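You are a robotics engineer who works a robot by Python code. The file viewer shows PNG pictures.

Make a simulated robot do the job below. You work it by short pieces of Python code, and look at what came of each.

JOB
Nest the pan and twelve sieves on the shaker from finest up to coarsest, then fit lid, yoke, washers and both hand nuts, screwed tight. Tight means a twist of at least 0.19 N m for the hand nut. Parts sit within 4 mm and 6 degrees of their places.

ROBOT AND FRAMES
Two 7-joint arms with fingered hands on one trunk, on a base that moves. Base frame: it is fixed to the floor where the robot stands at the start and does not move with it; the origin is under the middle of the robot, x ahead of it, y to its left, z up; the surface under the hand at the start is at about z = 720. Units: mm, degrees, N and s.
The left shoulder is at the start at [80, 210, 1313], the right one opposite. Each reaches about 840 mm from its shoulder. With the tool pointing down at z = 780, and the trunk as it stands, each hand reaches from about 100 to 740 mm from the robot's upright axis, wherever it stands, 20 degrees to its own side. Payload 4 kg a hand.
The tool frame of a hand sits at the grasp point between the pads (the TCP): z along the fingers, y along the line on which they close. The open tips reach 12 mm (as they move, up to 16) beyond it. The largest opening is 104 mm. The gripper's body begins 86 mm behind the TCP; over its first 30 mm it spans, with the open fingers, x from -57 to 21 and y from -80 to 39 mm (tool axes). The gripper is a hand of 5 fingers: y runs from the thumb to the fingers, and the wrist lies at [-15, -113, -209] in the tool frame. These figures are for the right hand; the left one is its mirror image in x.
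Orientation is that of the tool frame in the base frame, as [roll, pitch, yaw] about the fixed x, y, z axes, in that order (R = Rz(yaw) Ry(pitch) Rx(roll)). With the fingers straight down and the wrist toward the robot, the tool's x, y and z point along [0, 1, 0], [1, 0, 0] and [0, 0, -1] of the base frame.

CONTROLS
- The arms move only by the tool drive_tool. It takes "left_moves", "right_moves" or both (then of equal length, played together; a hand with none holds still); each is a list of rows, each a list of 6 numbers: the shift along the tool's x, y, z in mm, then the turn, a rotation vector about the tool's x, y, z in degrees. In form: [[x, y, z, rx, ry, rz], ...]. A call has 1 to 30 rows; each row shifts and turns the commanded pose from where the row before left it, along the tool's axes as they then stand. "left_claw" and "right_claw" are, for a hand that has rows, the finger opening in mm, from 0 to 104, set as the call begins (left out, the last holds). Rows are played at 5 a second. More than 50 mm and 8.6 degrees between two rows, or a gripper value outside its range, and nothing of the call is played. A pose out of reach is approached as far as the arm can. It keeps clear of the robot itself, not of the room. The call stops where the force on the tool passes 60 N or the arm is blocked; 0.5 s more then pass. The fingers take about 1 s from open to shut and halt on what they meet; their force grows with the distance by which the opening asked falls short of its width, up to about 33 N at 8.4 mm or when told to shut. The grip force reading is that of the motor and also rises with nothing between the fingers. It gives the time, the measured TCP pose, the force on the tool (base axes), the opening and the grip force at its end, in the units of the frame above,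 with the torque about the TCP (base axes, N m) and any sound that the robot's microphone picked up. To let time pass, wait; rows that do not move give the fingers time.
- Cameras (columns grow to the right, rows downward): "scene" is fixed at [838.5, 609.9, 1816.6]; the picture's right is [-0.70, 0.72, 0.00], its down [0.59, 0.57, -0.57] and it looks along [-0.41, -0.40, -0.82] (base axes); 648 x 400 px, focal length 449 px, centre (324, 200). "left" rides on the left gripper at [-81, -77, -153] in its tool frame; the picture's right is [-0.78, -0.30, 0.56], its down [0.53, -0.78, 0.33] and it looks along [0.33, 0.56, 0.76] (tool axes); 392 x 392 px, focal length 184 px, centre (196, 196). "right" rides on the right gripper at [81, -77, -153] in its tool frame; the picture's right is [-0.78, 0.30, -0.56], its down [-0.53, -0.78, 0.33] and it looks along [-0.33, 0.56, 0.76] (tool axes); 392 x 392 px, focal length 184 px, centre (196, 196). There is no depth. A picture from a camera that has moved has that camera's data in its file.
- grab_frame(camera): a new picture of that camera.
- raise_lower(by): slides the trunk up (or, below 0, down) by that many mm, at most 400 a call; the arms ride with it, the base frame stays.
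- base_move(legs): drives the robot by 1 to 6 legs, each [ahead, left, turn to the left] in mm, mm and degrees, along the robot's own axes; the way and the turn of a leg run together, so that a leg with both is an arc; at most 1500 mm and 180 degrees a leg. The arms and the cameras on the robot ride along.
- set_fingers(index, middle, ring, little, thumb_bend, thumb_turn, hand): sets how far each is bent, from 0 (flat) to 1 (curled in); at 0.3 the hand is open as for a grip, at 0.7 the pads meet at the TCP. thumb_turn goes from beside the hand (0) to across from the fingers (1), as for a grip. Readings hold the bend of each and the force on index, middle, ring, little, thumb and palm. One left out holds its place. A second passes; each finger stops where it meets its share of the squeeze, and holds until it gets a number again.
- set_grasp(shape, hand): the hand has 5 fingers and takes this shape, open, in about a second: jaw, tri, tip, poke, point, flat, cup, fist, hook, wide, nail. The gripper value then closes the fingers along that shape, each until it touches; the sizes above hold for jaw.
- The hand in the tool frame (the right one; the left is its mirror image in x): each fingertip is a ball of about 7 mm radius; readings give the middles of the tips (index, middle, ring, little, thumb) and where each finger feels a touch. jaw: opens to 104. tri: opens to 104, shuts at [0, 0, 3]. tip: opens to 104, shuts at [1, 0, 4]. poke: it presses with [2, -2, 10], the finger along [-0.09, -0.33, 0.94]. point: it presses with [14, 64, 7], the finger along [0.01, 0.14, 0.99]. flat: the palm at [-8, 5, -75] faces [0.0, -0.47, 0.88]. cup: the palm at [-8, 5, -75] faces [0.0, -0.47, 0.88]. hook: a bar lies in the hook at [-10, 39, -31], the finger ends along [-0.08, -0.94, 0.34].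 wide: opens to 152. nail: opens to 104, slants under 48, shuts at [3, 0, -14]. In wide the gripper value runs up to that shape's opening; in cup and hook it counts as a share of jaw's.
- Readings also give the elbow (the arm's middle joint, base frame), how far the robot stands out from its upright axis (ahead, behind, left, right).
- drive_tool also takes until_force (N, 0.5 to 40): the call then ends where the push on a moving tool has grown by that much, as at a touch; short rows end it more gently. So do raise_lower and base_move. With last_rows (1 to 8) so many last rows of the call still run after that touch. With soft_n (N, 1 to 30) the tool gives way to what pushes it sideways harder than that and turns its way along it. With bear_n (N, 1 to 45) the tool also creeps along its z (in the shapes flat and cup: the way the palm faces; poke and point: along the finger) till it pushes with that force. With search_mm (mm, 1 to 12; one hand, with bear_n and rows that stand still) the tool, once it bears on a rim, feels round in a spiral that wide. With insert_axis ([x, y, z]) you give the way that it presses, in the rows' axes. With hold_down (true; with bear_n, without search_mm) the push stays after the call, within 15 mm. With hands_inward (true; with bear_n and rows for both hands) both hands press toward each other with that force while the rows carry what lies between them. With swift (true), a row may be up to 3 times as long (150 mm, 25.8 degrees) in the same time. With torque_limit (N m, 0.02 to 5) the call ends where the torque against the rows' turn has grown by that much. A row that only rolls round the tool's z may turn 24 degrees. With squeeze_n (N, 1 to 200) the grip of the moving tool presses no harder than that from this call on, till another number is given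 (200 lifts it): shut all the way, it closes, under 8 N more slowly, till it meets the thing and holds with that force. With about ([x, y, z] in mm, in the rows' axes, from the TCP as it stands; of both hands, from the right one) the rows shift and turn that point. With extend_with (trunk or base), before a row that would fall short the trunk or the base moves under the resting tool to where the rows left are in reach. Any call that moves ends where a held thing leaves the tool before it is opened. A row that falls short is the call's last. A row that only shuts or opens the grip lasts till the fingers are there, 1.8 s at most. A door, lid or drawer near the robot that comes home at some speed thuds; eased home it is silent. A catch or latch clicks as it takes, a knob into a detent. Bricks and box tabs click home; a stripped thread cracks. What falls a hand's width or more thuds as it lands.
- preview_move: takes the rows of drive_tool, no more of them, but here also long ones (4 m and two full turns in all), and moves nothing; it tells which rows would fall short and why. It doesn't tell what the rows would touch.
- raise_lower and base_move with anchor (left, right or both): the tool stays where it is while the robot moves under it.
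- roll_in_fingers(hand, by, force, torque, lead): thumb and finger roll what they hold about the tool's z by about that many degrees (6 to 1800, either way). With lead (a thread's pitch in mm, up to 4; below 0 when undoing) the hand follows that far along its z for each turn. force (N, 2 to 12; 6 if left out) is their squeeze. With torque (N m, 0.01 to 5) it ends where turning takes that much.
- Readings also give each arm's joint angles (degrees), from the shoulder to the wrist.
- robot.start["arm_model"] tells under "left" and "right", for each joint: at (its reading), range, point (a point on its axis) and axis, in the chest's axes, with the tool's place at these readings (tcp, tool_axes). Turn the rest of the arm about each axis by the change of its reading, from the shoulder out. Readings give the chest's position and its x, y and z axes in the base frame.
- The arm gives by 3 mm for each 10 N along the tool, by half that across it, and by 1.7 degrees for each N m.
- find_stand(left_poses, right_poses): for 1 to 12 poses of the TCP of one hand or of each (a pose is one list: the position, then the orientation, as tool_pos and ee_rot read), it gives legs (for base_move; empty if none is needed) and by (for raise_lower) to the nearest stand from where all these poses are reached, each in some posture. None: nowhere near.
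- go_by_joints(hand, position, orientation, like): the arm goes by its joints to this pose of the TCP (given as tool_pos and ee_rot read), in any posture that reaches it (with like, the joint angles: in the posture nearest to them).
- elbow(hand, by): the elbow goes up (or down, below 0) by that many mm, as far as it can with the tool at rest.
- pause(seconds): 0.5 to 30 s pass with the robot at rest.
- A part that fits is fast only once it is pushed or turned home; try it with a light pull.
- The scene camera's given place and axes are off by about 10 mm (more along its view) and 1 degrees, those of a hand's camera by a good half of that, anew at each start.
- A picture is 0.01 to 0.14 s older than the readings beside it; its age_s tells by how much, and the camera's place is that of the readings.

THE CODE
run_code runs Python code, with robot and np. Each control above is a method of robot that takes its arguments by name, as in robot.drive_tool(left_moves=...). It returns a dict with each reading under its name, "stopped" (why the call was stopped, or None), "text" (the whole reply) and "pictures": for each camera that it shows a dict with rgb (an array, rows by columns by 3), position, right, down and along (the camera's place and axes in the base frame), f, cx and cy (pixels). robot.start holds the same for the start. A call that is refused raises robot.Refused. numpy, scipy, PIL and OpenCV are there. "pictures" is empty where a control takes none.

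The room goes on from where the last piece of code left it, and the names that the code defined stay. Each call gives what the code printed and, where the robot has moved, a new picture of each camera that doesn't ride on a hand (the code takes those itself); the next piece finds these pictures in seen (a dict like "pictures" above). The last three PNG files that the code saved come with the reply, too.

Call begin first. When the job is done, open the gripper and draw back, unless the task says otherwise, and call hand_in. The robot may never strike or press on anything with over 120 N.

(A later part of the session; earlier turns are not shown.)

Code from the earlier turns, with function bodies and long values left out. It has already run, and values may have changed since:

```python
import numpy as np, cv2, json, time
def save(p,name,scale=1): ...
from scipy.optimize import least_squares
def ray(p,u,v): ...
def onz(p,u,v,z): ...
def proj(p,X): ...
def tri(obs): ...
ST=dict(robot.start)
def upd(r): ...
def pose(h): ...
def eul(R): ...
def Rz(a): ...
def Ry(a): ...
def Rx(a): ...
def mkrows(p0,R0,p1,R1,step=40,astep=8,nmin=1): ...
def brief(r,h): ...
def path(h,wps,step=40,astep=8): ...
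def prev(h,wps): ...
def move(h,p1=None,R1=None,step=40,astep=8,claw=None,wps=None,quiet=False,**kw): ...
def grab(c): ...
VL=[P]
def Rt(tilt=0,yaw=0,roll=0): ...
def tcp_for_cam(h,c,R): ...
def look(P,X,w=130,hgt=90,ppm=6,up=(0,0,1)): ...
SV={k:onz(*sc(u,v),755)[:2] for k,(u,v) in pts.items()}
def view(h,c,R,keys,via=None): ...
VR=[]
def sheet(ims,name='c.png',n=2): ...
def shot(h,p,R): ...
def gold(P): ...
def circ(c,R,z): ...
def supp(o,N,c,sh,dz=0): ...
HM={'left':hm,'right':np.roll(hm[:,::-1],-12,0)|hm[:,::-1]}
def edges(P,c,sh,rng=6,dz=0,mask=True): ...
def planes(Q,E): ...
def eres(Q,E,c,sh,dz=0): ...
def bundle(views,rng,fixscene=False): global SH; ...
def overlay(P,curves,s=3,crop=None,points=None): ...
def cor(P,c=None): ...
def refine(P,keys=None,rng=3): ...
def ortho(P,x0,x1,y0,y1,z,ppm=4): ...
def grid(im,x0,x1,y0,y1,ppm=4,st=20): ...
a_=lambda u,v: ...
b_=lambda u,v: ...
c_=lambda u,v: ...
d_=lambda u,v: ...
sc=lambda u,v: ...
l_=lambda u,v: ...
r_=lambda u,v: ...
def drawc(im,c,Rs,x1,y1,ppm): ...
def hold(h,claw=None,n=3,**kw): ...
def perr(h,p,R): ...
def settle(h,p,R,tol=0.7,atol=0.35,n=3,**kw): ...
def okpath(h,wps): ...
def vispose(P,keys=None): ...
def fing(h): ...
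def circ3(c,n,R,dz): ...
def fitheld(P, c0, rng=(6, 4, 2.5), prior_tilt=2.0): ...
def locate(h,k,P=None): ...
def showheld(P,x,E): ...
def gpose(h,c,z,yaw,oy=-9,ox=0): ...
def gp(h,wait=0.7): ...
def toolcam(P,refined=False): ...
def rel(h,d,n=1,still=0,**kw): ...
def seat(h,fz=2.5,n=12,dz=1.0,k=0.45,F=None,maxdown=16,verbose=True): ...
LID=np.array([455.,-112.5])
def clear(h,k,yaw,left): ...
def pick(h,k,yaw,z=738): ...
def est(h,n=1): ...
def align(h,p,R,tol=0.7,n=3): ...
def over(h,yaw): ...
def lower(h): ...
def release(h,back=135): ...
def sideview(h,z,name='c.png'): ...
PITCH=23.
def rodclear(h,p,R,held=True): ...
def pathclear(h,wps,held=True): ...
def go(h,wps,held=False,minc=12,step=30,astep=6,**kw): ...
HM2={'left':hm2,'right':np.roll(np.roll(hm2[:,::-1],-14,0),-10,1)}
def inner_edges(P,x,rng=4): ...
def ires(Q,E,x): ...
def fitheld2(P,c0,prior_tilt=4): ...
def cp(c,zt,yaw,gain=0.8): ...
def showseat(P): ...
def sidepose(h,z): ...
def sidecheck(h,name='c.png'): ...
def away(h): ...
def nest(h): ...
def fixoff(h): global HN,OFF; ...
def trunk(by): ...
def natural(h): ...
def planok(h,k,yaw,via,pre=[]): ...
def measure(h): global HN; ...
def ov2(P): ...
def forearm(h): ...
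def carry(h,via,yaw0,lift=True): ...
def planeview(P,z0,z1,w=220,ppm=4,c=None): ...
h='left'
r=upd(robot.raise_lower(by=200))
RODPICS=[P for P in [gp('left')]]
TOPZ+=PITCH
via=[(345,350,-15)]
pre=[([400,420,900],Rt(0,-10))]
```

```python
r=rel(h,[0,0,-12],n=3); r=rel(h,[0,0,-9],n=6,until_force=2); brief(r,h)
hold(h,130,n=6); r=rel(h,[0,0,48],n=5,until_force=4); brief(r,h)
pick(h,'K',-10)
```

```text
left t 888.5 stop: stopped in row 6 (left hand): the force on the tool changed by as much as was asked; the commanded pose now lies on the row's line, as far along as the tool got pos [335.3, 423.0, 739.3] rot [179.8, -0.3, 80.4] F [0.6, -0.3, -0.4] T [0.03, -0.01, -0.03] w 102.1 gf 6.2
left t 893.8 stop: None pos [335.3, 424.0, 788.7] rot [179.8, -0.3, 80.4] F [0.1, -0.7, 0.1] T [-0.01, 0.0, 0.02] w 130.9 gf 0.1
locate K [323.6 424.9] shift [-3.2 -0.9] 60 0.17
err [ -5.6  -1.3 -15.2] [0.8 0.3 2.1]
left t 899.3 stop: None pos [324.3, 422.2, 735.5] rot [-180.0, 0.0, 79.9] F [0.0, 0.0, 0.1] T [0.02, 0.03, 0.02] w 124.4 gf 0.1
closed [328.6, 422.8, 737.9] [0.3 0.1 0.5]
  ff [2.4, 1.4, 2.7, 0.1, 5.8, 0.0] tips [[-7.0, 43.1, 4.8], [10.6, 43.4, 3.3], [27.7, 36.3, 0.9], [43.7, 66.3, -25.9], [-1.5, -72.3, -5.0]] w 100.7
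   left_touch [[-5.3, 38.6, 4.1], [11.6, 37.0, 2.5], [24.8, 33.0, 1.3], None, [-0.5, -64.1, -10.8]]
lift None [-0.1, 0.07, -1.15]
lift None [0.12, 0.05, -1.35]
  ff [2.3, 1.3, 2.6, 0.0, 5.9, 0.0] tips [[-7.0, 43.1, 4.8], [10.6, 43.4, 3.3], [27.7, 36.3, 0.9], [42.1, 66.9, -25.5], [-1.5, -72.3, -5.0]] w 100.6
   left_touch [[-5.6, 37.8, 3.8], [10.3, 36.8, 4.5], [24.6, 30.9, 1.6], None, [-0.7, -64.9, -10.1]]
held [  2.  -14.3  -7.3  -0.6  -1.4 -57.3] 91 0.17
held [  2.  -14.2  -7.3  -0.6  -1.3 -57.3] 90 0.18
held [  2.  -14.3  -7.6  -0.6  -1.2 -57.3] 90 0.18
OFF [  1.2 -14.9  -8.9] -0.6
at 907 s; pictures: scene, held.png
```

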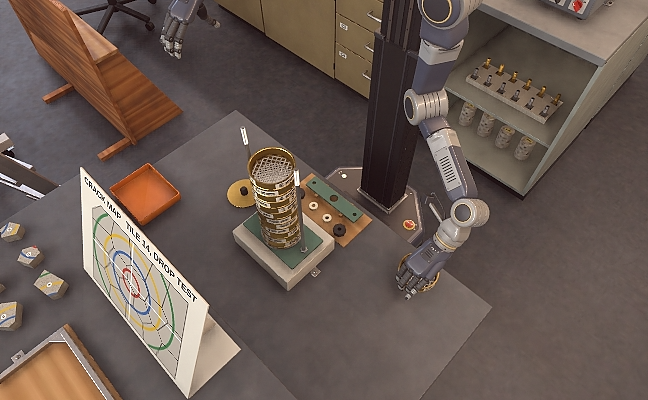

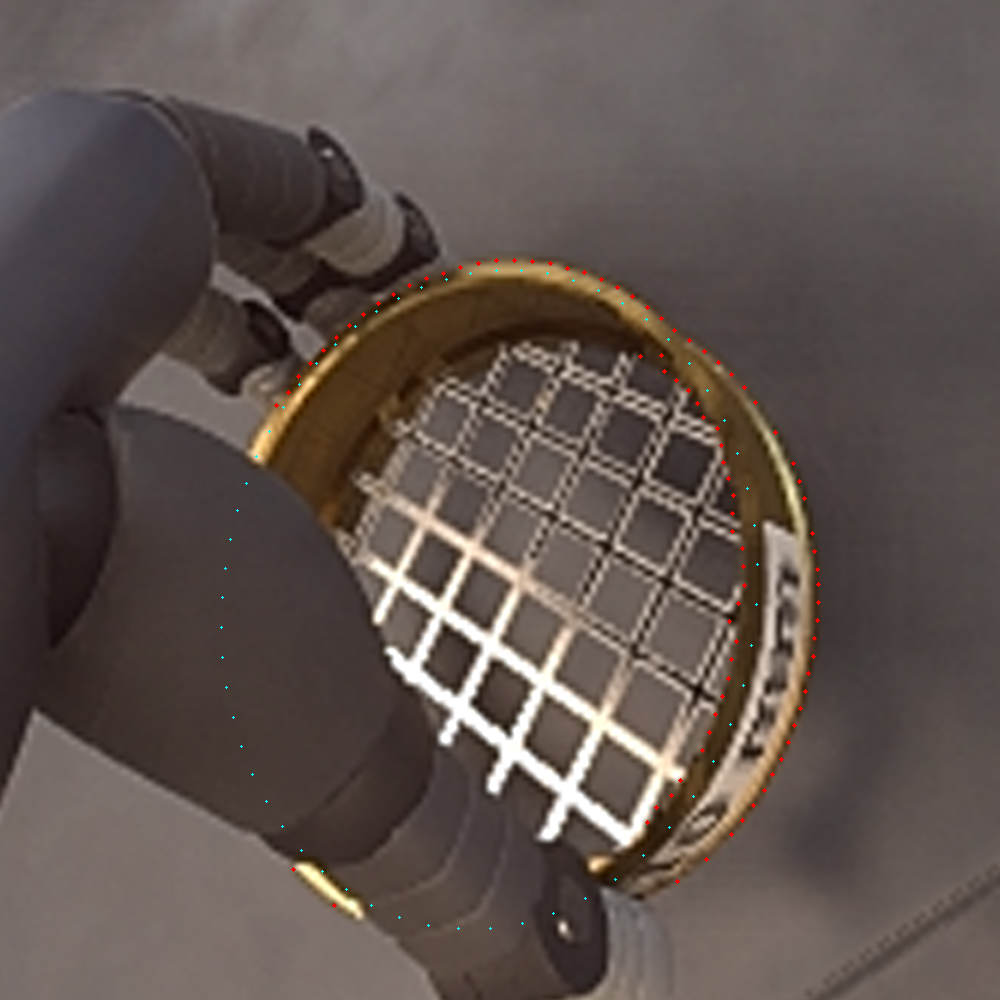

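```python
r=upd(robot.drive_tool(left_moves=[[0,0,-25,0,0,0],[0,0,25,0,0,0],[0,0,-25,0,0,0],[0,0,25,0,0,0],[20,0,0,0,0,0],[-20,0,0,0,0,0],[0,20,0,0,0,0],[0,-20,0,0,0,0]]+[[0]*6]*4)); brief(r,h); fing(h)
measure(h)
```

```text
left t 909.2 stop: None pos [330.0, 422.9, 755.3] rot [-180.0, 0.0, 79.9] F [-0.3, 0.4, -1.1] T [-0.02, -0.02, 0.0] w 100.6 gf 6.1
  ff [2.3, 1.3, 2.6, 0.0, 5.9, 0.0] tips [[-7.0, 43.1, 4.8], [10.6, 43.4, 3.3], [27.7, 36.3, 0.9], [42.1, 66.9, -25.5], [-1.5, -72.3, -5.0]] w 100.6
   left_touch [[-6.2, 37.3, 4.0], [11.1, 37.2, 3.1], [25.1, 30.7, 0.5], None, [-1.2, -65.5, -10.0]]
held [  2.  -14.4  -7.4  -0.6  -1.3 -57.3] 88 0.17
held [  2.  -14.4  -7.5  -0.6  -1.3 -57.3] 91 0.19
held [  2.1 -14.4  -7.4  -0.7  -1.3 -57.3] 86 0.16
OFF [  1.2 -15.   -8.9] -0.6
at 911 s; pictures: scene, held.png
```

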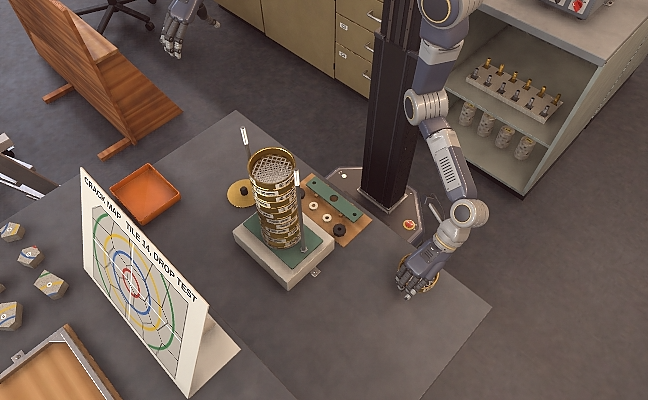

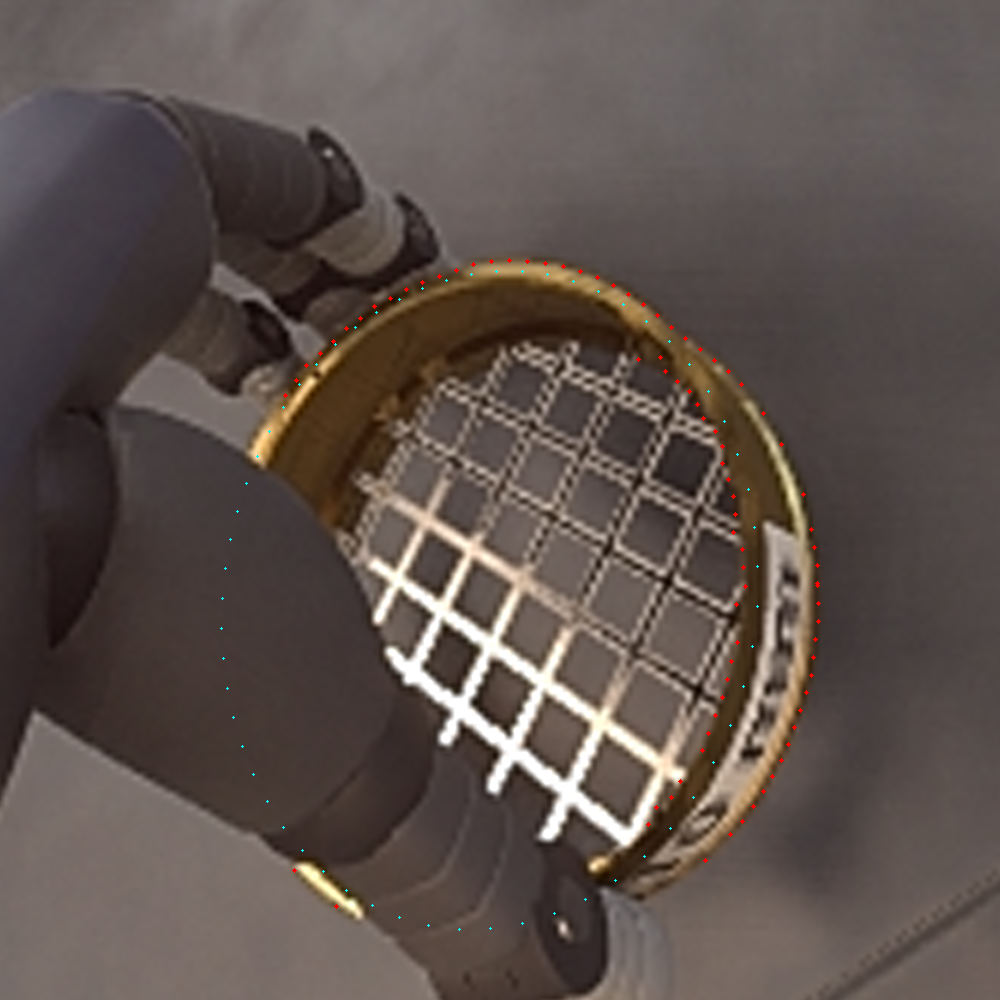

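```python
TOPZ=1077.3
carry(h,[(360,380,-15,950),(350,300,-15)],-10)
c=nest(h)
```

```text
clearance [227, 162, 93, 37, 24]
left t 917.1 stop: None pos [381.1, 97.0, 1121.3] rot [179.9, 0.3, 79.8] F [0.7, 0.8, -0.8] T [0.01, -0.01, 0.0] w 100.5 gf 5.9
  elbow [259.9, 385.1, 1163.5]
  ff [2.1, 1.2, 2.4, 0.1, 5.5, 0.1] tips [[-7.0, 43.1, 4.8], [10.7, 42.1, 3.1], [27.7, 36.3, 0.9], [42.1, 66.9, -25.5], [-1.5, -72.3, -5.0]] w 100.5
   left_touch [[-5.7, 39.1, 4.7], [11.1, 37.6, 3.0], [25.2, 31.2, 1.1], None, [-0.4, -65.1, -9.7]]
  align err [-1.7  0.1 -0.5] [ 0.1 -0.1 -0.3]
  align err [0.7 1.1 0.6] [ 0.1 -0.1 -0.3]
  align err [-1.2 -0.3 -0.5] [ 0.1 -0.1 -0.3]
  free [ 0. -0. -1.]
   [ 0.  -0.  -1.3] [505.2, 96.9, 1099.0] [-0.1  0.2 -1.4] [0.01, -0.03, 0.01] [2.2, 1.2, 2.5, 0.1, 5.4]
   [-0.   0.  -1.3] [505.5, 97.4, 1096.9] [ 0.  -0.1 -1.3] [-0.01, -0.01, -0.02] [2.2, 1.2, 2.6, 0.1, 5.3]
   [ 0.  -0.  -1.3] [505.9, 96.7, 1095.1] [-0.3  0.1 -1. ] [0.01, -0.01, 0.03] [2.2, 1.2, 2.5, 0.0, 5.4]
   [-0.   0.  -1.3] [504.4, 97.7, 1094.9] [-0.1 -0.1 -1. ] [0.01, 0.02, 0.0] [2.2, 1.3, 2.5, 0.1, 5.4]
   [-0.  -0.  -1.3] [506.1, 98.3, 1093.2] [ 0.  -0.  -1.4] [-0.01, -0.05, 0.01] [2.5, 1.0, 3.4, 0.1, 6.8]
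   [ 0.  -0.  -1.3] [505.5, 98.2, 1091.1] [ 0.2  0.2 -0.7] [0.01, -0.02, -0.01] [2.9, 1.0, 3.6, 0.0, 7.1]
   [ 0.   0.  -1.3] [506.1, 96.6, 1091.5] [-0.3 -0.   1.9] [0.02, 0.1, 0.01] [2.7, 1.0, 3.5, 0.0, 8.1]
   [-0.  -0.  -1.3] [506.0, 96.3, 1091.3] [0.5 0.5 3.5] [0.02, 0.13, 0.01] [2.8, 1.1, 3.8, 0.0, 8.1]
seated centre [ 491.   100.3 1100.1] rise 22.8 F [0.5 0.5 3.5]
  ff [2.8, 1.1, 3.8, 0.0, 8.2, 0.0] tips [[-6.2, 42.2, 4.2], [10.7, 42.1, 3.1], [28.1, 35.2, -0.2], [42.1, 66.9, -25.5], [-1.7, -72.3, -4.3]] w 100.1
   left_touch [[-6.2, 37.1, 4.2], [10.7, 36.1, 2.6], [25.7, 31.0, 1.3], None, [-1.9, -65.1, -10.6]]
at 940 s; pictures: scene, seat.png
```

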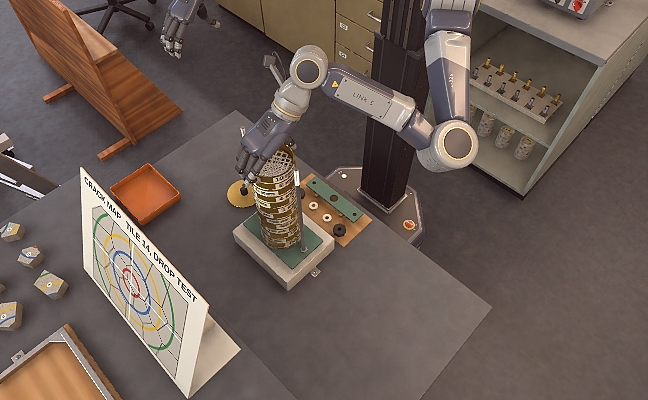

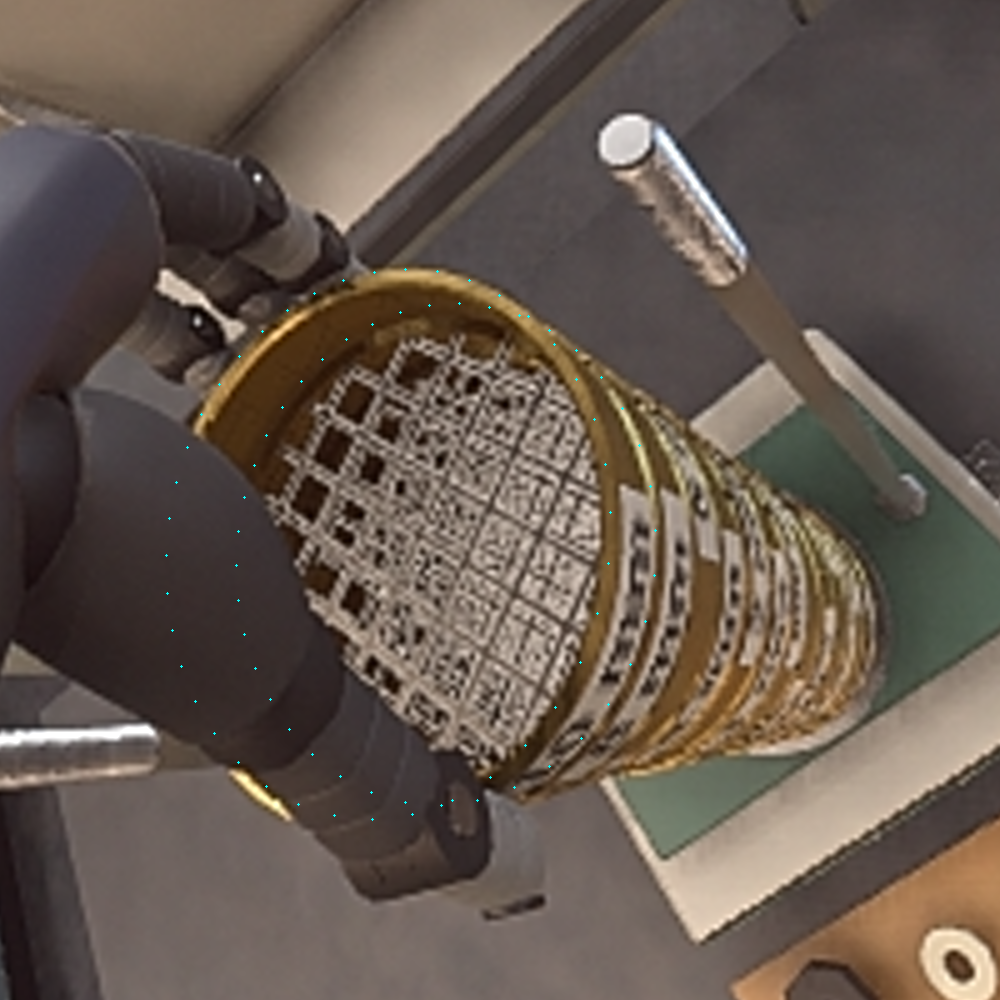

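```python
RODPICS.append(gp('left'))
release('left'); TOPZ+=PITCH
RODPICS.append(gp('left'))
away('left'); RODPICS.append(sidecheck('left'))
h='right'
upd(robot.set_grasp(shape='tri',hand=h)); r=hold(h,45,n=3); fing(h)
go(h,[([400,-250,900],Rt(10,20)),(tcp_for_cam(h,[290,-170,860],Rt(35,30)),Rt(35,30))])
PA=gp(h); 
go(h,[([455,-112,830],Rt(0,20))]); PB=gp(h)
sheet([look(cor(PA),[*LID,738],w=130,hgt=90,ppm=6),look(cor(PB),[*LID,738],w=130,hgt=90,ppm=6)],'d.png',1)
```

```text
open [0.16, 0.2, 0.99] [0.1, 0.1, 0.0, 0.1, 0.0, 0.0]
  clearance [30, 49]
left t 950.4 stop: None pos [442.5, 292.3, 1069.6] rot [150.2, 0.0, 55.2] F [0.6, -0.1, 0.2] T [0.01, 0.0, 0.01] w 139.0 gf 0.1
  elbow [29.2, 329.1, 1061.5]
  ff [0.1, 0.1, 0.0, 0.0, 0.1, 0.0] tips [[8.6, 30.2, 3.7], [-10.0, 29.2, 3.9], [-24.7, -7.3, -54.4], [-38.1, -9.2, -63.0], [0.3, -30.2, 2.5]] w 44.3
   right_touch [[5.1, 39.3, 5.1], [-10.6, 38.4, 2.7], [-25.8, 34.4, 0.2], None, [0.1, -63.3, -11.1]]
  clearance [227, 138]
right t 957.5 stop: None pos [462.9, -165.8, 778.6] rot [144.6, 0.2, 120.0] F [1.2, -0.5, -0.3] T [-0.01, 0.02, -0.02] w 43.9 gf 0.1
  elbow [28.4, -242.4, 1038.3]
  clearance [86]
right t 960.4 stop: None pos [456.1, -111.7, 831.0] rot [-179.8, 0.0, 110.2] F [0.5, 0.2, 0.5] T [0.03, 0.0, -0.03] w 43.9 gf 0.0
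  elbow [56.0, -216.7, 1035.2]
at 961 s; pictures: scene, c.png, d.png
```

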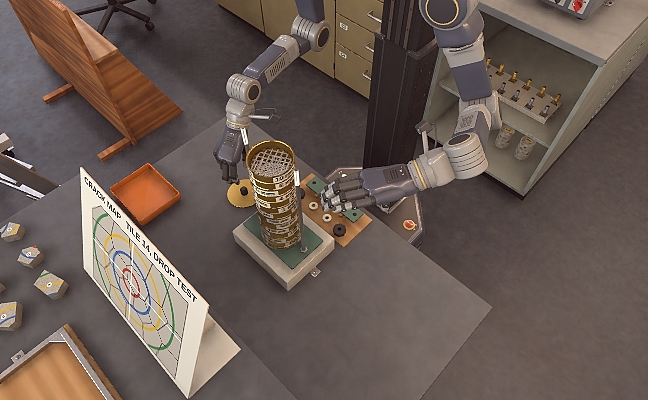

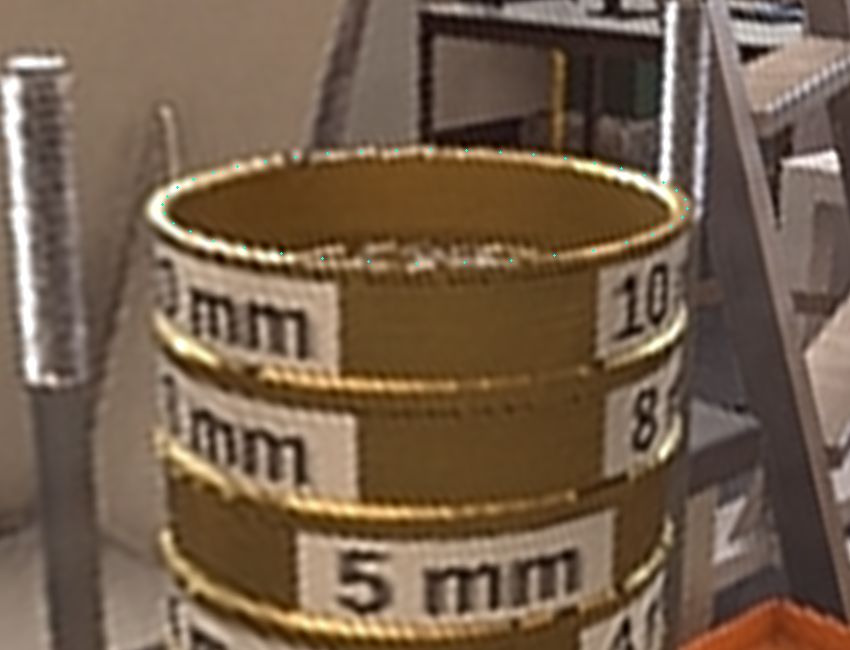

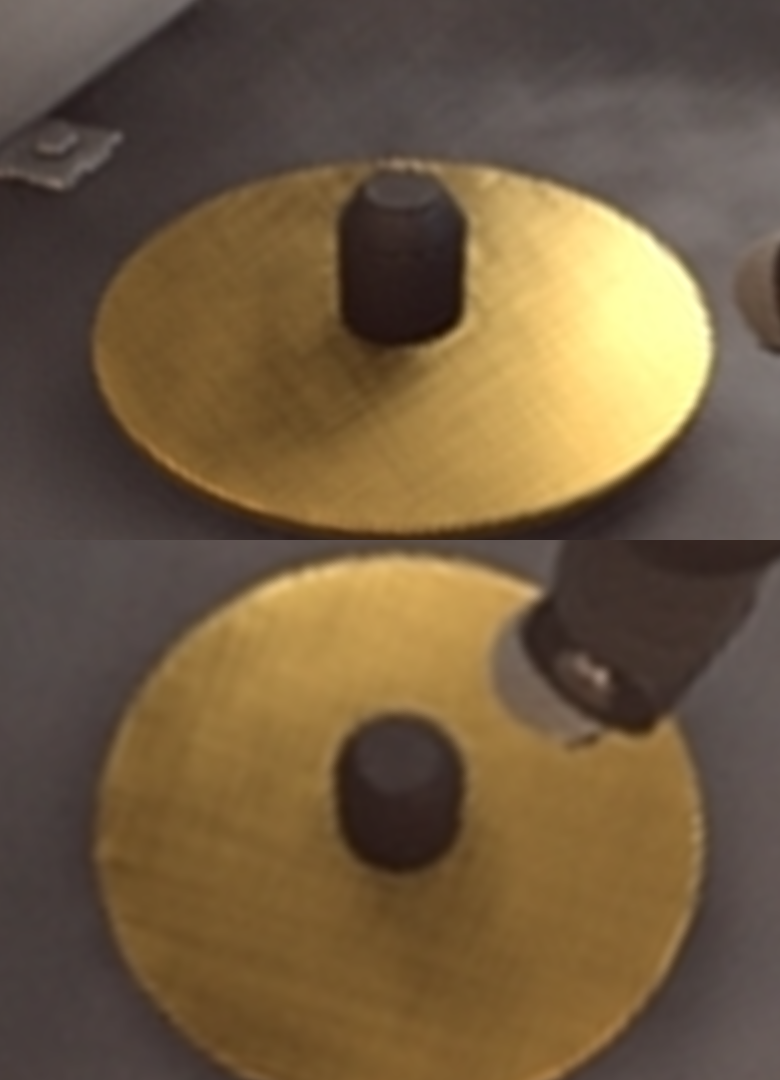

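```python
LS=np.array([50.,729,50,728,1.0]); Lc=LID.copy()
lv=[P_ for P_ in VL+VR+[PA,PB] if np.linalg.norm(P_['position']-[*LID,730])<420]
for g in(6,3,2):
    ob=[(cor(P_),E) for P_ in lv for E in [edges(P_,Lc,LS,g)] if E is not None]
    def f(x): return np.concatenate([eres(Q,E,x[:2],np.array([x[2],x[3],x[2],x[4],1.0])) for Q,E in ob])
    s=least_squares(f,np.r_[Lc,LS[0],LS[1],LS[3]],loss='cauchy',f_scale=.5); Lc=s.x[:2]; LS=np.array([s.x[2],s.x[3],s.x[2],s.x[4],1.0]); print(len(ob),s.x,np.median(abs(s.fun)))
LID=Lc
save(overlay(PA,[circ(LID,LS[0]+1,LS[1]+1)[::2],circ(LID,10,LS[1]+1)[::6],circ(LID,10,749)[::6],circ(LID,6,755)[::6]],s=6)[900:1900,500:1500],'c.png')
```

```text
15 [ 457.4 -114.5   51.5  728.6  727.9] 0.23303631518110104
16 [ 457.5 -114.5   51.5  728.6  727.9] 0.226798208351787
16 [ 457.5 -114.5   51.5  728.6  727.9] 0.23220468746650885
at 961 s; pictures: c.png
```

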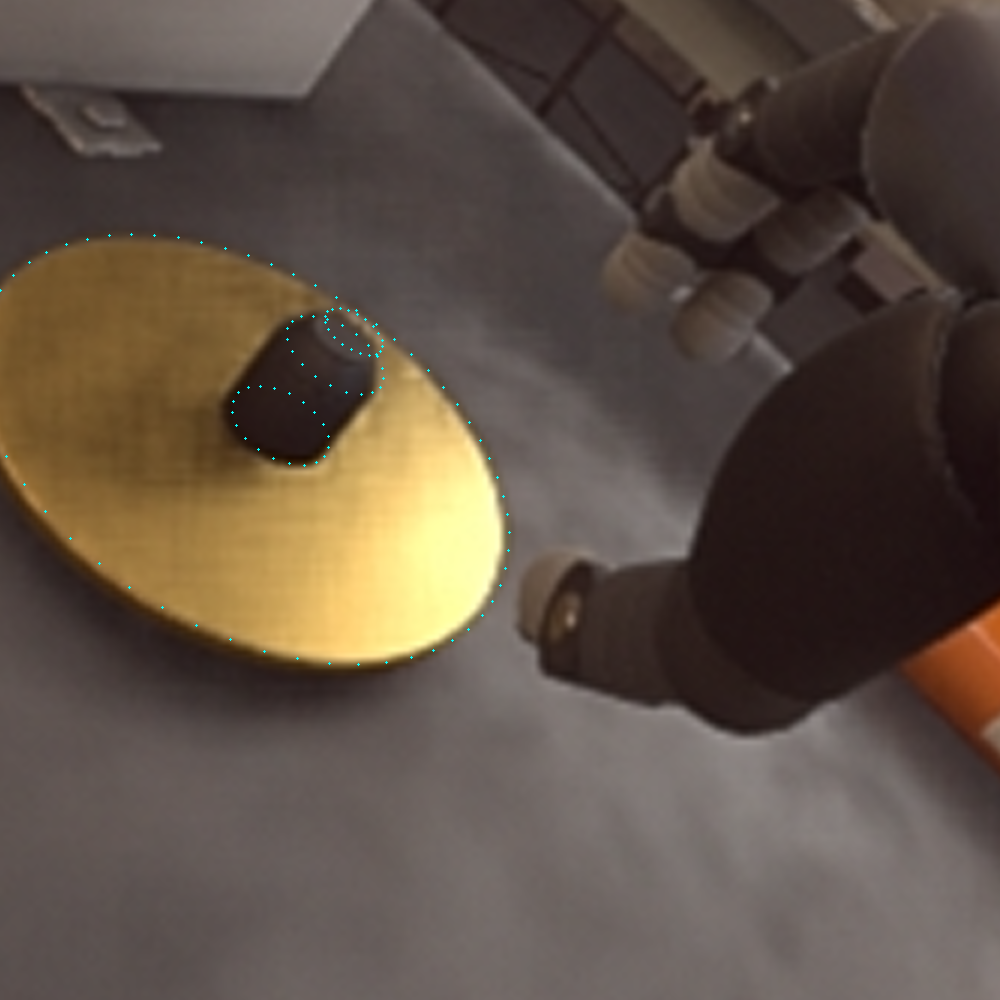

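```python
R=Rt(0,15)
move(h,[*LID,775],R,step=15); hold(h,42,n=2)
align(h,np.array([*LID,775]),R,tol=0.8)
r=rel(h,[0,0,743.5-775],n=6,until_force=3); brief(r,h); assert not r['stopped']
r=hold(h,0,n=6,squeeze_n=12); brief(r,h); fing(h); print(r[h+'_mean force'])
def fitdisc(P,c0,R=52.5,rng=(6,3,2),pt=3):
    Q=cor(P); x=np.r_[c0,0,0]; HM0=dict(HM); HM.update(HM2)
    try:
        for g in rng:
            E=edges(P,x[:2],np.array([R-1,x[2],R-1,x[2]-.7,1.]),g)
            def f(x):
                n=np.array([x[3],x[4],57.3]);n/=np.linalg.norm(n); N,nn=planes(Q,E);o=Q['position'];dn=N@n
                return np.r_[N@(x[:3]-o)+(R-1)*np.sqrt(1-dn**2)+np.maximum(0,-.7*dn)+1,x[3:]/pt]
            s=least_squares(f,x,loss='cauchy',f_scale=.5); x=s.x
    finally: HM.update(HM0)
    return x,E,np.median(abs(s.fun))
P=gp(h); p1,R1=toolcam(P); x,E,m=fitdisc(P,[*LID,728.6]); print('on table',x,len(E),m,R1.T@(x[:3]-p1))
r=rel(h,[0,0,6],n=3,still=4); print(r['stopped'],r[h+'_mean force']); r=rel(h,[0,0,14],n=2,still=4); print(r['stopped'],r[h+'_mean force']); fing(h)
P=gp(h); p1,R1=toolcam(P); x,E,m=fitdisc(P,p1+[0,0,-15]); print('lifted',x,len(E),m,R1.T@(x[:3]-p1))
im=overlay(P,[circ3(x[:3],[x[3],x[4],57.3],52.5,1)[::2]],s=6)
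for e in E: cv2.circle(im,(int(e[0]*6),int(e[1]*6)),2,(255,0,0),-1)
save(im[800:1800,600:1600],'held.png')
```

```text
right t 962.2 stop: None pos [455.2, -113.8, 773.5] rot [-179.7, -0.2, 105.0] F [0.4, -0.2, 0.0] T [-0.01, 0.01, -0.01] w 43.9 gf 0.0
  align err [1.9 0.  1. ] [ 0.  -0.4  0.2]
  align err [ 0.4 -1.1 -0.3] [ 0.   0.3 -0. ]
  align err [ 0.3 -0.2 -0.9] [ 0.   0.3 -0. ]
right t 967.6 stop: None pos [457.4, -114.5, 744.3] rot [179.7, 0.1, 105.0] F [1.1, -0.1, 0.8] T [0.01, 0.0, 0.0] w 42.9 gf 0.0
right t 970.3 stop: None pos [457.0, -114.3, 744.3] rot [179.7, 0.1, 105.0] F [-0.4, 0.4, -0.2] T [0.0, -0.02, -0.02] w 13.2 gf 9.7
  ff [4.9, 5.2, 0.0, 0.1, 9.2, 0.0] tips [[7.9, 12.1, 4.6], [-9.1, 10.1, 4.4], [-24.8, -5.2, -63.6], [-36.7, -7.0, -69.8], [0.0, -17.6, 3.2]] w 13.2
   right_touch [[6.1, 6.8, 3.5], [-6.0, 7.5, 3.4], None, None, [0.0, -12.8, 3.5]]
[0.18, -0.12, 0.1]
on table [ 457.  -114.6  729.4   -1.4    0.8] 47 0.0875726660316214 [ 0.4 -0.8 15.3]
None [-0.24, -0.21, -1.14]
None [-0.27, 0.11, -0.59]
  ff [5.9, 6.9, 0.0, 0.1, 11.4, 0.0] tips [[9.0, 10.9, 4.4], [-8.9, 10.6, 4.0], [-24.9, -4.0, -65.4], [-37.4, -4.9, -70.9], [-0.4, -18.7, 2.5]] w 13.1
   right_touch [[6.2, 7.0, 4.5], [-5.7, 7.1, 3.8], None, None, [-0.2, -13.0, 3.3]]
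lifted [ 457.2 -116.2  749.8    0.3   -0. ] 47 0.0963122716428606 [ 0.3 -0.7 15.5]
at 975 s; pictures: scene, held.png
```

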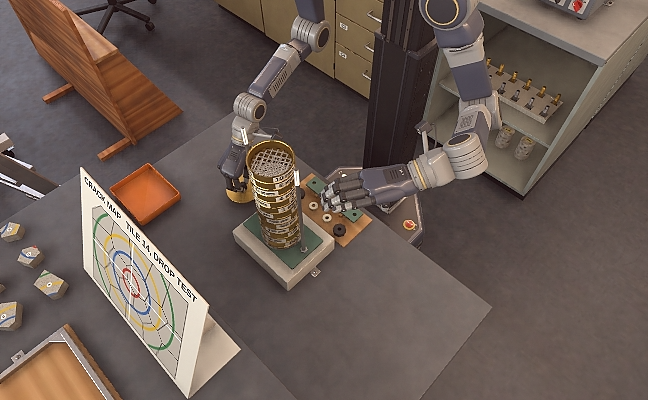

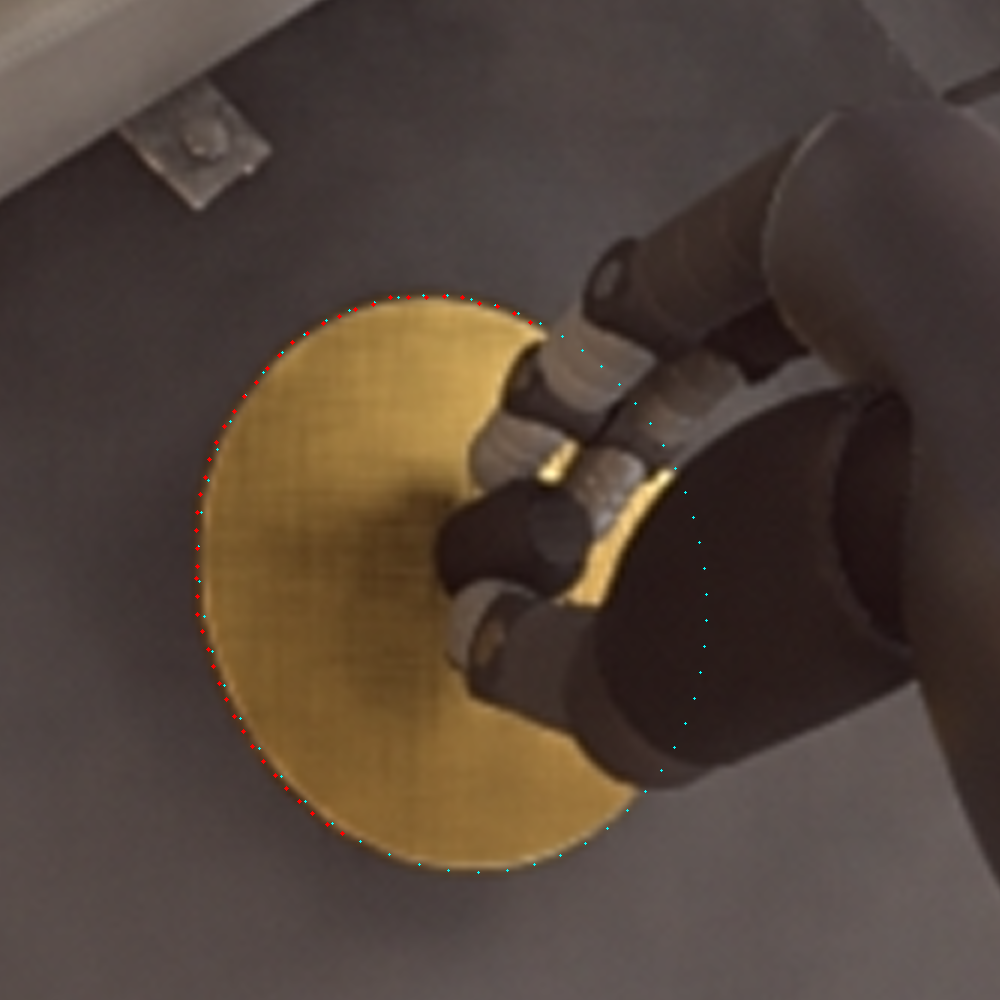

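```python
OFF=np.array([0.3,-0.9,15.4]); HN=np.array([0,0,-1.]); TOPZ=1100.2; PITCH=2.8
TOPC=np.array([492.2,100.6])
carry(h,[(400,-130,20,900),(380,-100,20)],15)
c=nest(h)
```

```text
clearance [88, 88, 87, 91, 87]
right t 981.3 stop: None pos [368.1, 100.6, 1143.5] rot [179.9, -0.2, 100.0] F [0.2, 0.0, -1.3] T [0.03, 0.0, -0.01] w 13.1 gf 12.0
  elbow [49.7, 17.8, 1140.9]
  ff [7.0, 6.3, 0.0, 0.0, 10.9, 0.1] tips [[9.0, 10.9, 4.4], [-8.9, 10.6, 4.0], [-24.9, -4.0, -65.4], [-37.4, -4.9, -70.9], [-0.4, -18.7, 2.5]] w 13.1
   right_touch [[7.1, 6.8, 3.8], [-6.0, 7.1, 4.1], None, None, [0.0, -12.8, 2.5]]
  align err [0.  0.5 0.6] [ 0.3  0.2 -0. ]
  free [ 0.4  0.4 -1. ]
   [ 0.   0.  -1.3] [492.0, 99.1, 1125.6] [ 0.1  0.2 -1. ] [0.01, -0.02, 0.0] [7.6, 7.7, 0.1, 0.0, 11.5]
   [ 0.   0.  -1.3] [493.2, 99.2, 1122.3] [-0.1  0.5 -0.3] [0.01, -0.03, -0.01] [7.4, 6.6, 0.0, 0.1, 11.8]
   [-0.   0.  -1.3] [493.0, 99.1, 1122.2] [ 0.1  0.5 -0.8] [-0.02, -0.02, -0.02] [7.5, 6.7, 0.0, 0.0, 11.6]
   [ 0.   0.  -1.3] [492.2, 99.9, 1121.4] [ 0.1  1.2 -0.1] [-0.05, -0.01, -0.01] [7.5, 6.8, 0.0, 0.1, 11.9]
   [ 0.   0.5 -1.3] [492.1, 99.9, 1120.9] [0.5 1.3 0.7] [0.0, -0.01, -0.02] [7.3, 7.9, 0.1, 0.0, 11.5]
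   [ 0.2  0.6 -1.3] [493.0, 99.8, 1120.0] [ 0.8 -0.1  0.1] [-0.02, -0.05, 0.0] [6.9, 8.3, 0.0, 0.1, 11.5]
   [ 0.4 -0.  -1.3] [493.2, 99.5, 1119.5] [0.2 1.  2.7] [0.02, -0.03, 0.02] [7.2, 8.2, 0.0, 0.1, 12.3]
   [0.1 0.4 0. ] [493.2, 99.5, 1119.6] [-0.3 -0.2  2.1] [0.0, -0.02, 0.0] [6.1, 7.7, 0.1, 0.0, 12.0]
seated centre [ 492.1   99.9 1103.3] rise 3.1 F [-0.3 -0.2  2.1]
  ff [6.2, 7.7, 0.0, 0.0, 11.9, 0.1] tips [[8.9, 11.4, 4.1], [-9.0, 10.9, 4.4], [-24.9, -4.0, -65.4], [-37.4, -4.9, -70.9], [-0.2, -18.5, 2.6]] w 12.8
   right_touch [[7.4, 7.5, 4.2], [-7.1, 7.2, 6.7], None, None, [-0.3, -11.7, 3.0]]
at 1001 s; pictures: scene, seat.png
```

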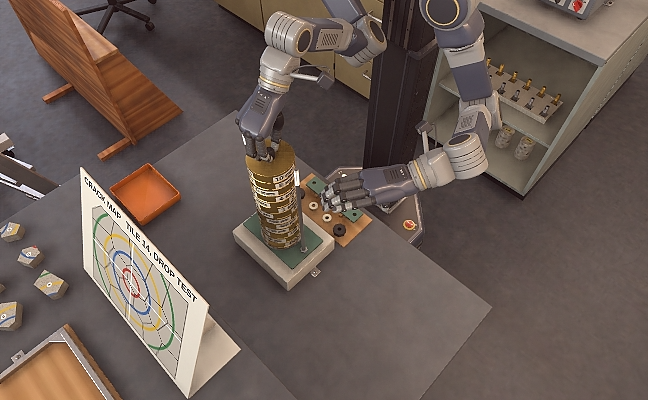

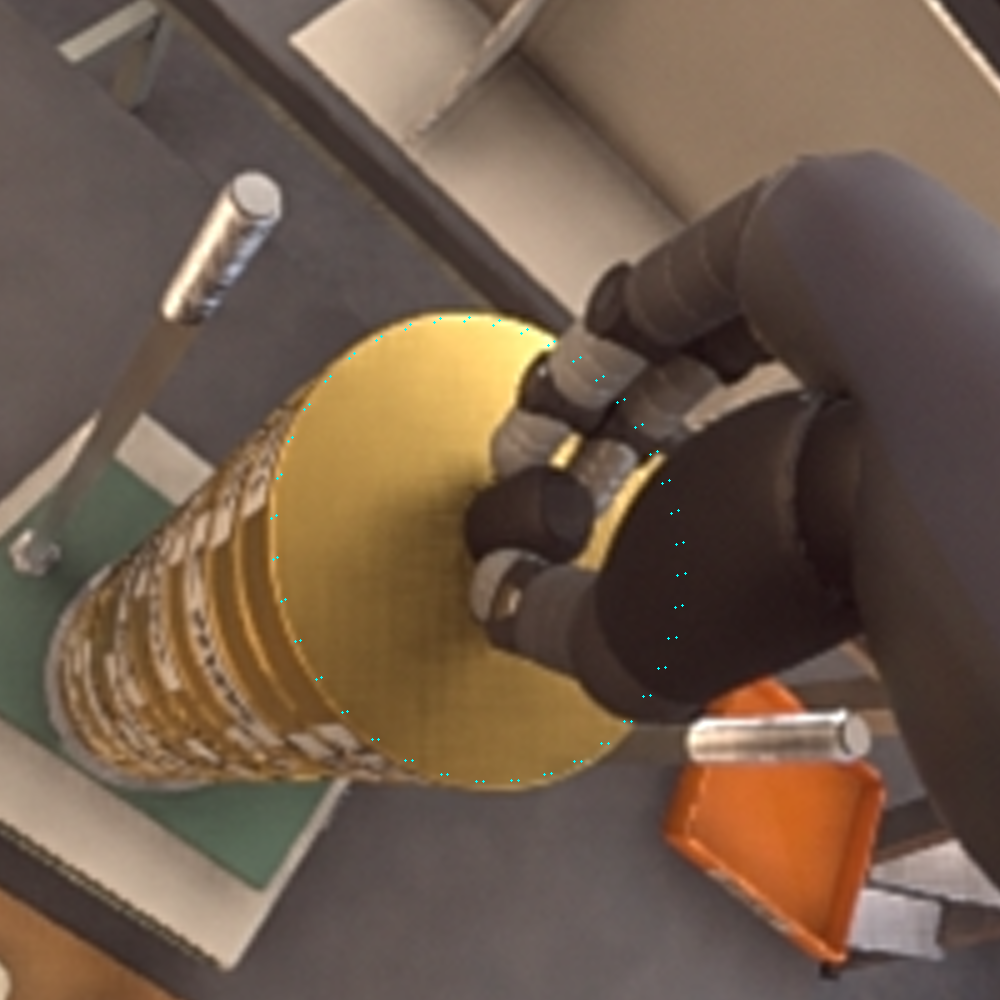

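```python
r=rel(h,[0,0,-1.6],n=2,still=4); print(r[h+'_tool_pos'],r[h+'_mean force'])
r=rel(h,[0,0,2.2],n=2,still=2)
RODPICS.append(gp(h))
r=hold(h,45,n=5); fing(h)
r=rel(h,[0,0,40],n=4,until_force=4); brief(r,h)
TP=[gp(h)]
go(h,[([450,60,1190],Rt(0,25))]); TP.append(gp(h))
go(h,[([420,-60,1170],Rt(0,40))]); TP.append(gp(h))
TOPZ=1103
TP.append(sidecheck('left'))
sheet([cv2.resize(P['rgb'],None,fx=2,fy=2,interpolation=cv2.INTER_CUBIC) for P in TP],'d.png',2)
```

```text
[493.2, 102.4, 1118.7] [-0.12, -0.81, 5.44]
  ff [0.0, 0.1, 0.0, 0.0, 0.0, 0.0] tips [[8.9, 29.7, 4.4], [-8.0, 29.6, 3.9], [-25.2, -6.4, -57.0], [-36.1, -7.9, -61.6], [0.0, -31.1, 3.0]] w 44.6
   right_touch [[6.7, 6.4, 4.1], [-5.6, 7.3, 6.7], None, None, [0.2, -12.9, 3.6]]
right t 1007.9 stop: None pos [495.5, 101.2, 1157.8] rot [179.7, 0.3, 100.1] F [0.2, -0.1, -0.2] T [-0.02, -0.01, 0.0] w 44.6 gf 0.0
  clearance [1000000000]
right t 1009.8 stop: None pos [451.0, 60.3, 1191.5] rot [-179.8, -0.1, 114.8] F [0.1, -0.3, 0.5] T [-0.02, -0.01, -0.01] w 44.6 gf 0.1
  elbow [142.5, 48.4, 1195.0]
  clearance [1000000000]
right t 1012.0 stop: None pos [417.4, -57.6, 1171.1] rot [179.9, 0.1, 130.3] F [-0.6, 0.0, 0.4] T [0.02, 0.01, -0.03] w 44.6 gf 0.0
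  elbow [169.2, 64.2, 1250.4]
at 1013 s; pictures: scene, c.png, d.png
```

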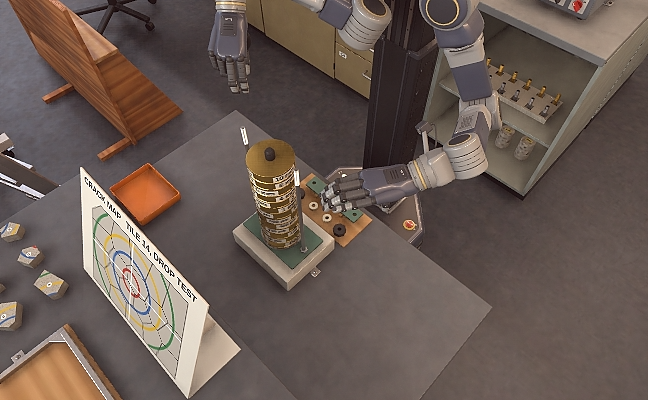

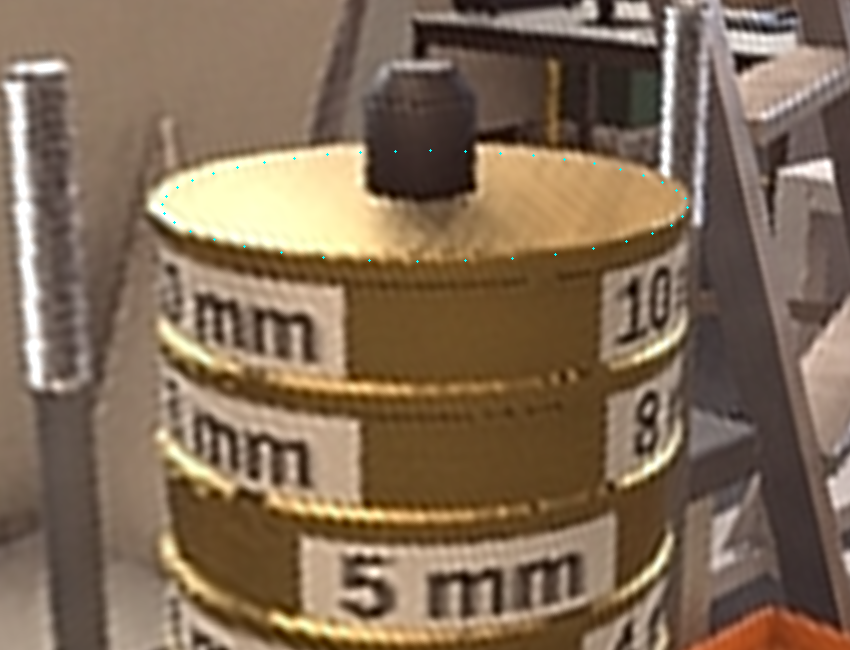

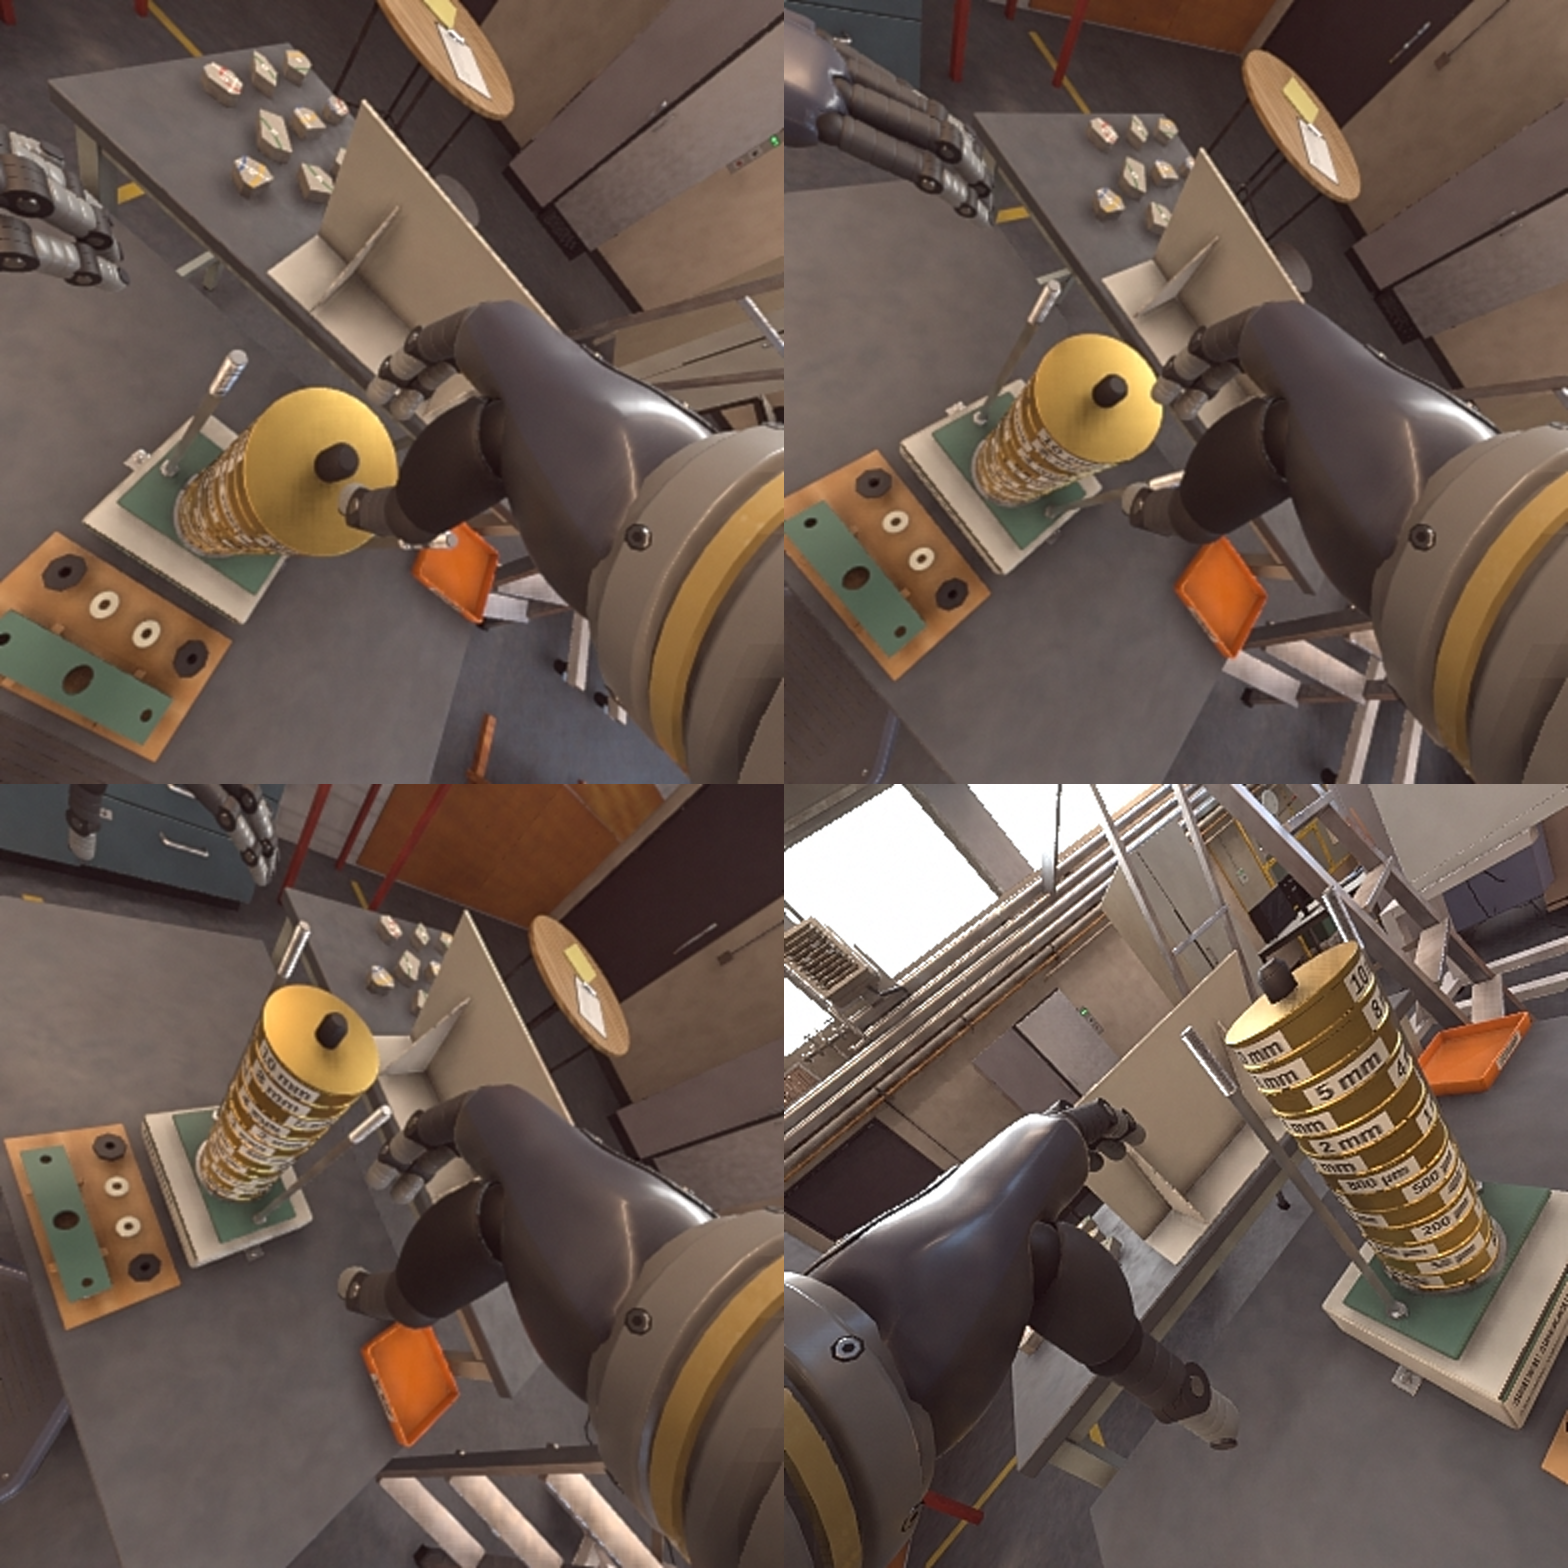

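```python
ims=[grid(ortho(P,250,390,-30,230,z,4),250,390,-30,230,4) for P,z in((VL[9],745),(VR[12],745),(VL[9],738.8))]
sheet(ims,'c.png',1)
go('right',[([360,-330,1050],Rt(0,10))]); natural('right')
h='left'
upd(robot.set_grasp(shape='tri',hand=h)); hold(h,20,n=2)
R=Rt(45,-60); t=tcp_for_cam(h,[300,330,825],R); print(t)
wps=[([400,380,900],Rt(30,-45)),(t,R)]
print(pathclear(h,wps,False),okpath(h,wps))
```

```text
clearance [104]
right t 1016.1 stop: None pos [360.2, -333.3, 1047.3] rot [-179.8, -0.4, 100.1] F [0.1, -0.5, 0.4] T [0.0, -0.03, 0.03] w 44.6 gf 0.0
  elbow [340.9, -86.1, 1251.0]
right t 1021.3 stop: None pos [360.6, -333.3, 1046.5] rot [-179.7, -0.3, 100.1] F [0.3, 0.2, -0.7] T [-0.01, 0.01, -0.02] w 44.6 gf 0.0
[-69.6, -39.4, 95.5, 124.3, 52.8, -82.9, -9.3] [-5.5, -380.5, 1100.0]
[451.5 230.1 771.2]
left hand would fall short: row 3 (row 3: joint 4 at its end (1 is at the shoulder); short by 7.0 mm and 1.0 degrees; the last pose is in reach with the trunk moved by -100.0 mm; with extend_with the robot looks for a place from which the rows are in reach)
left fingertips at the last pose, as now bent (base frame): [[453.0, 214.0, 781.0], [467.0, 223.0, 782.0], [452.0, 282.0, 806.0], [459.0, 292.0, 810.0], [447.0, 240.0, 757.0]]
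[59, 4] False
at 1024 s; pictures: scene, c.png
```

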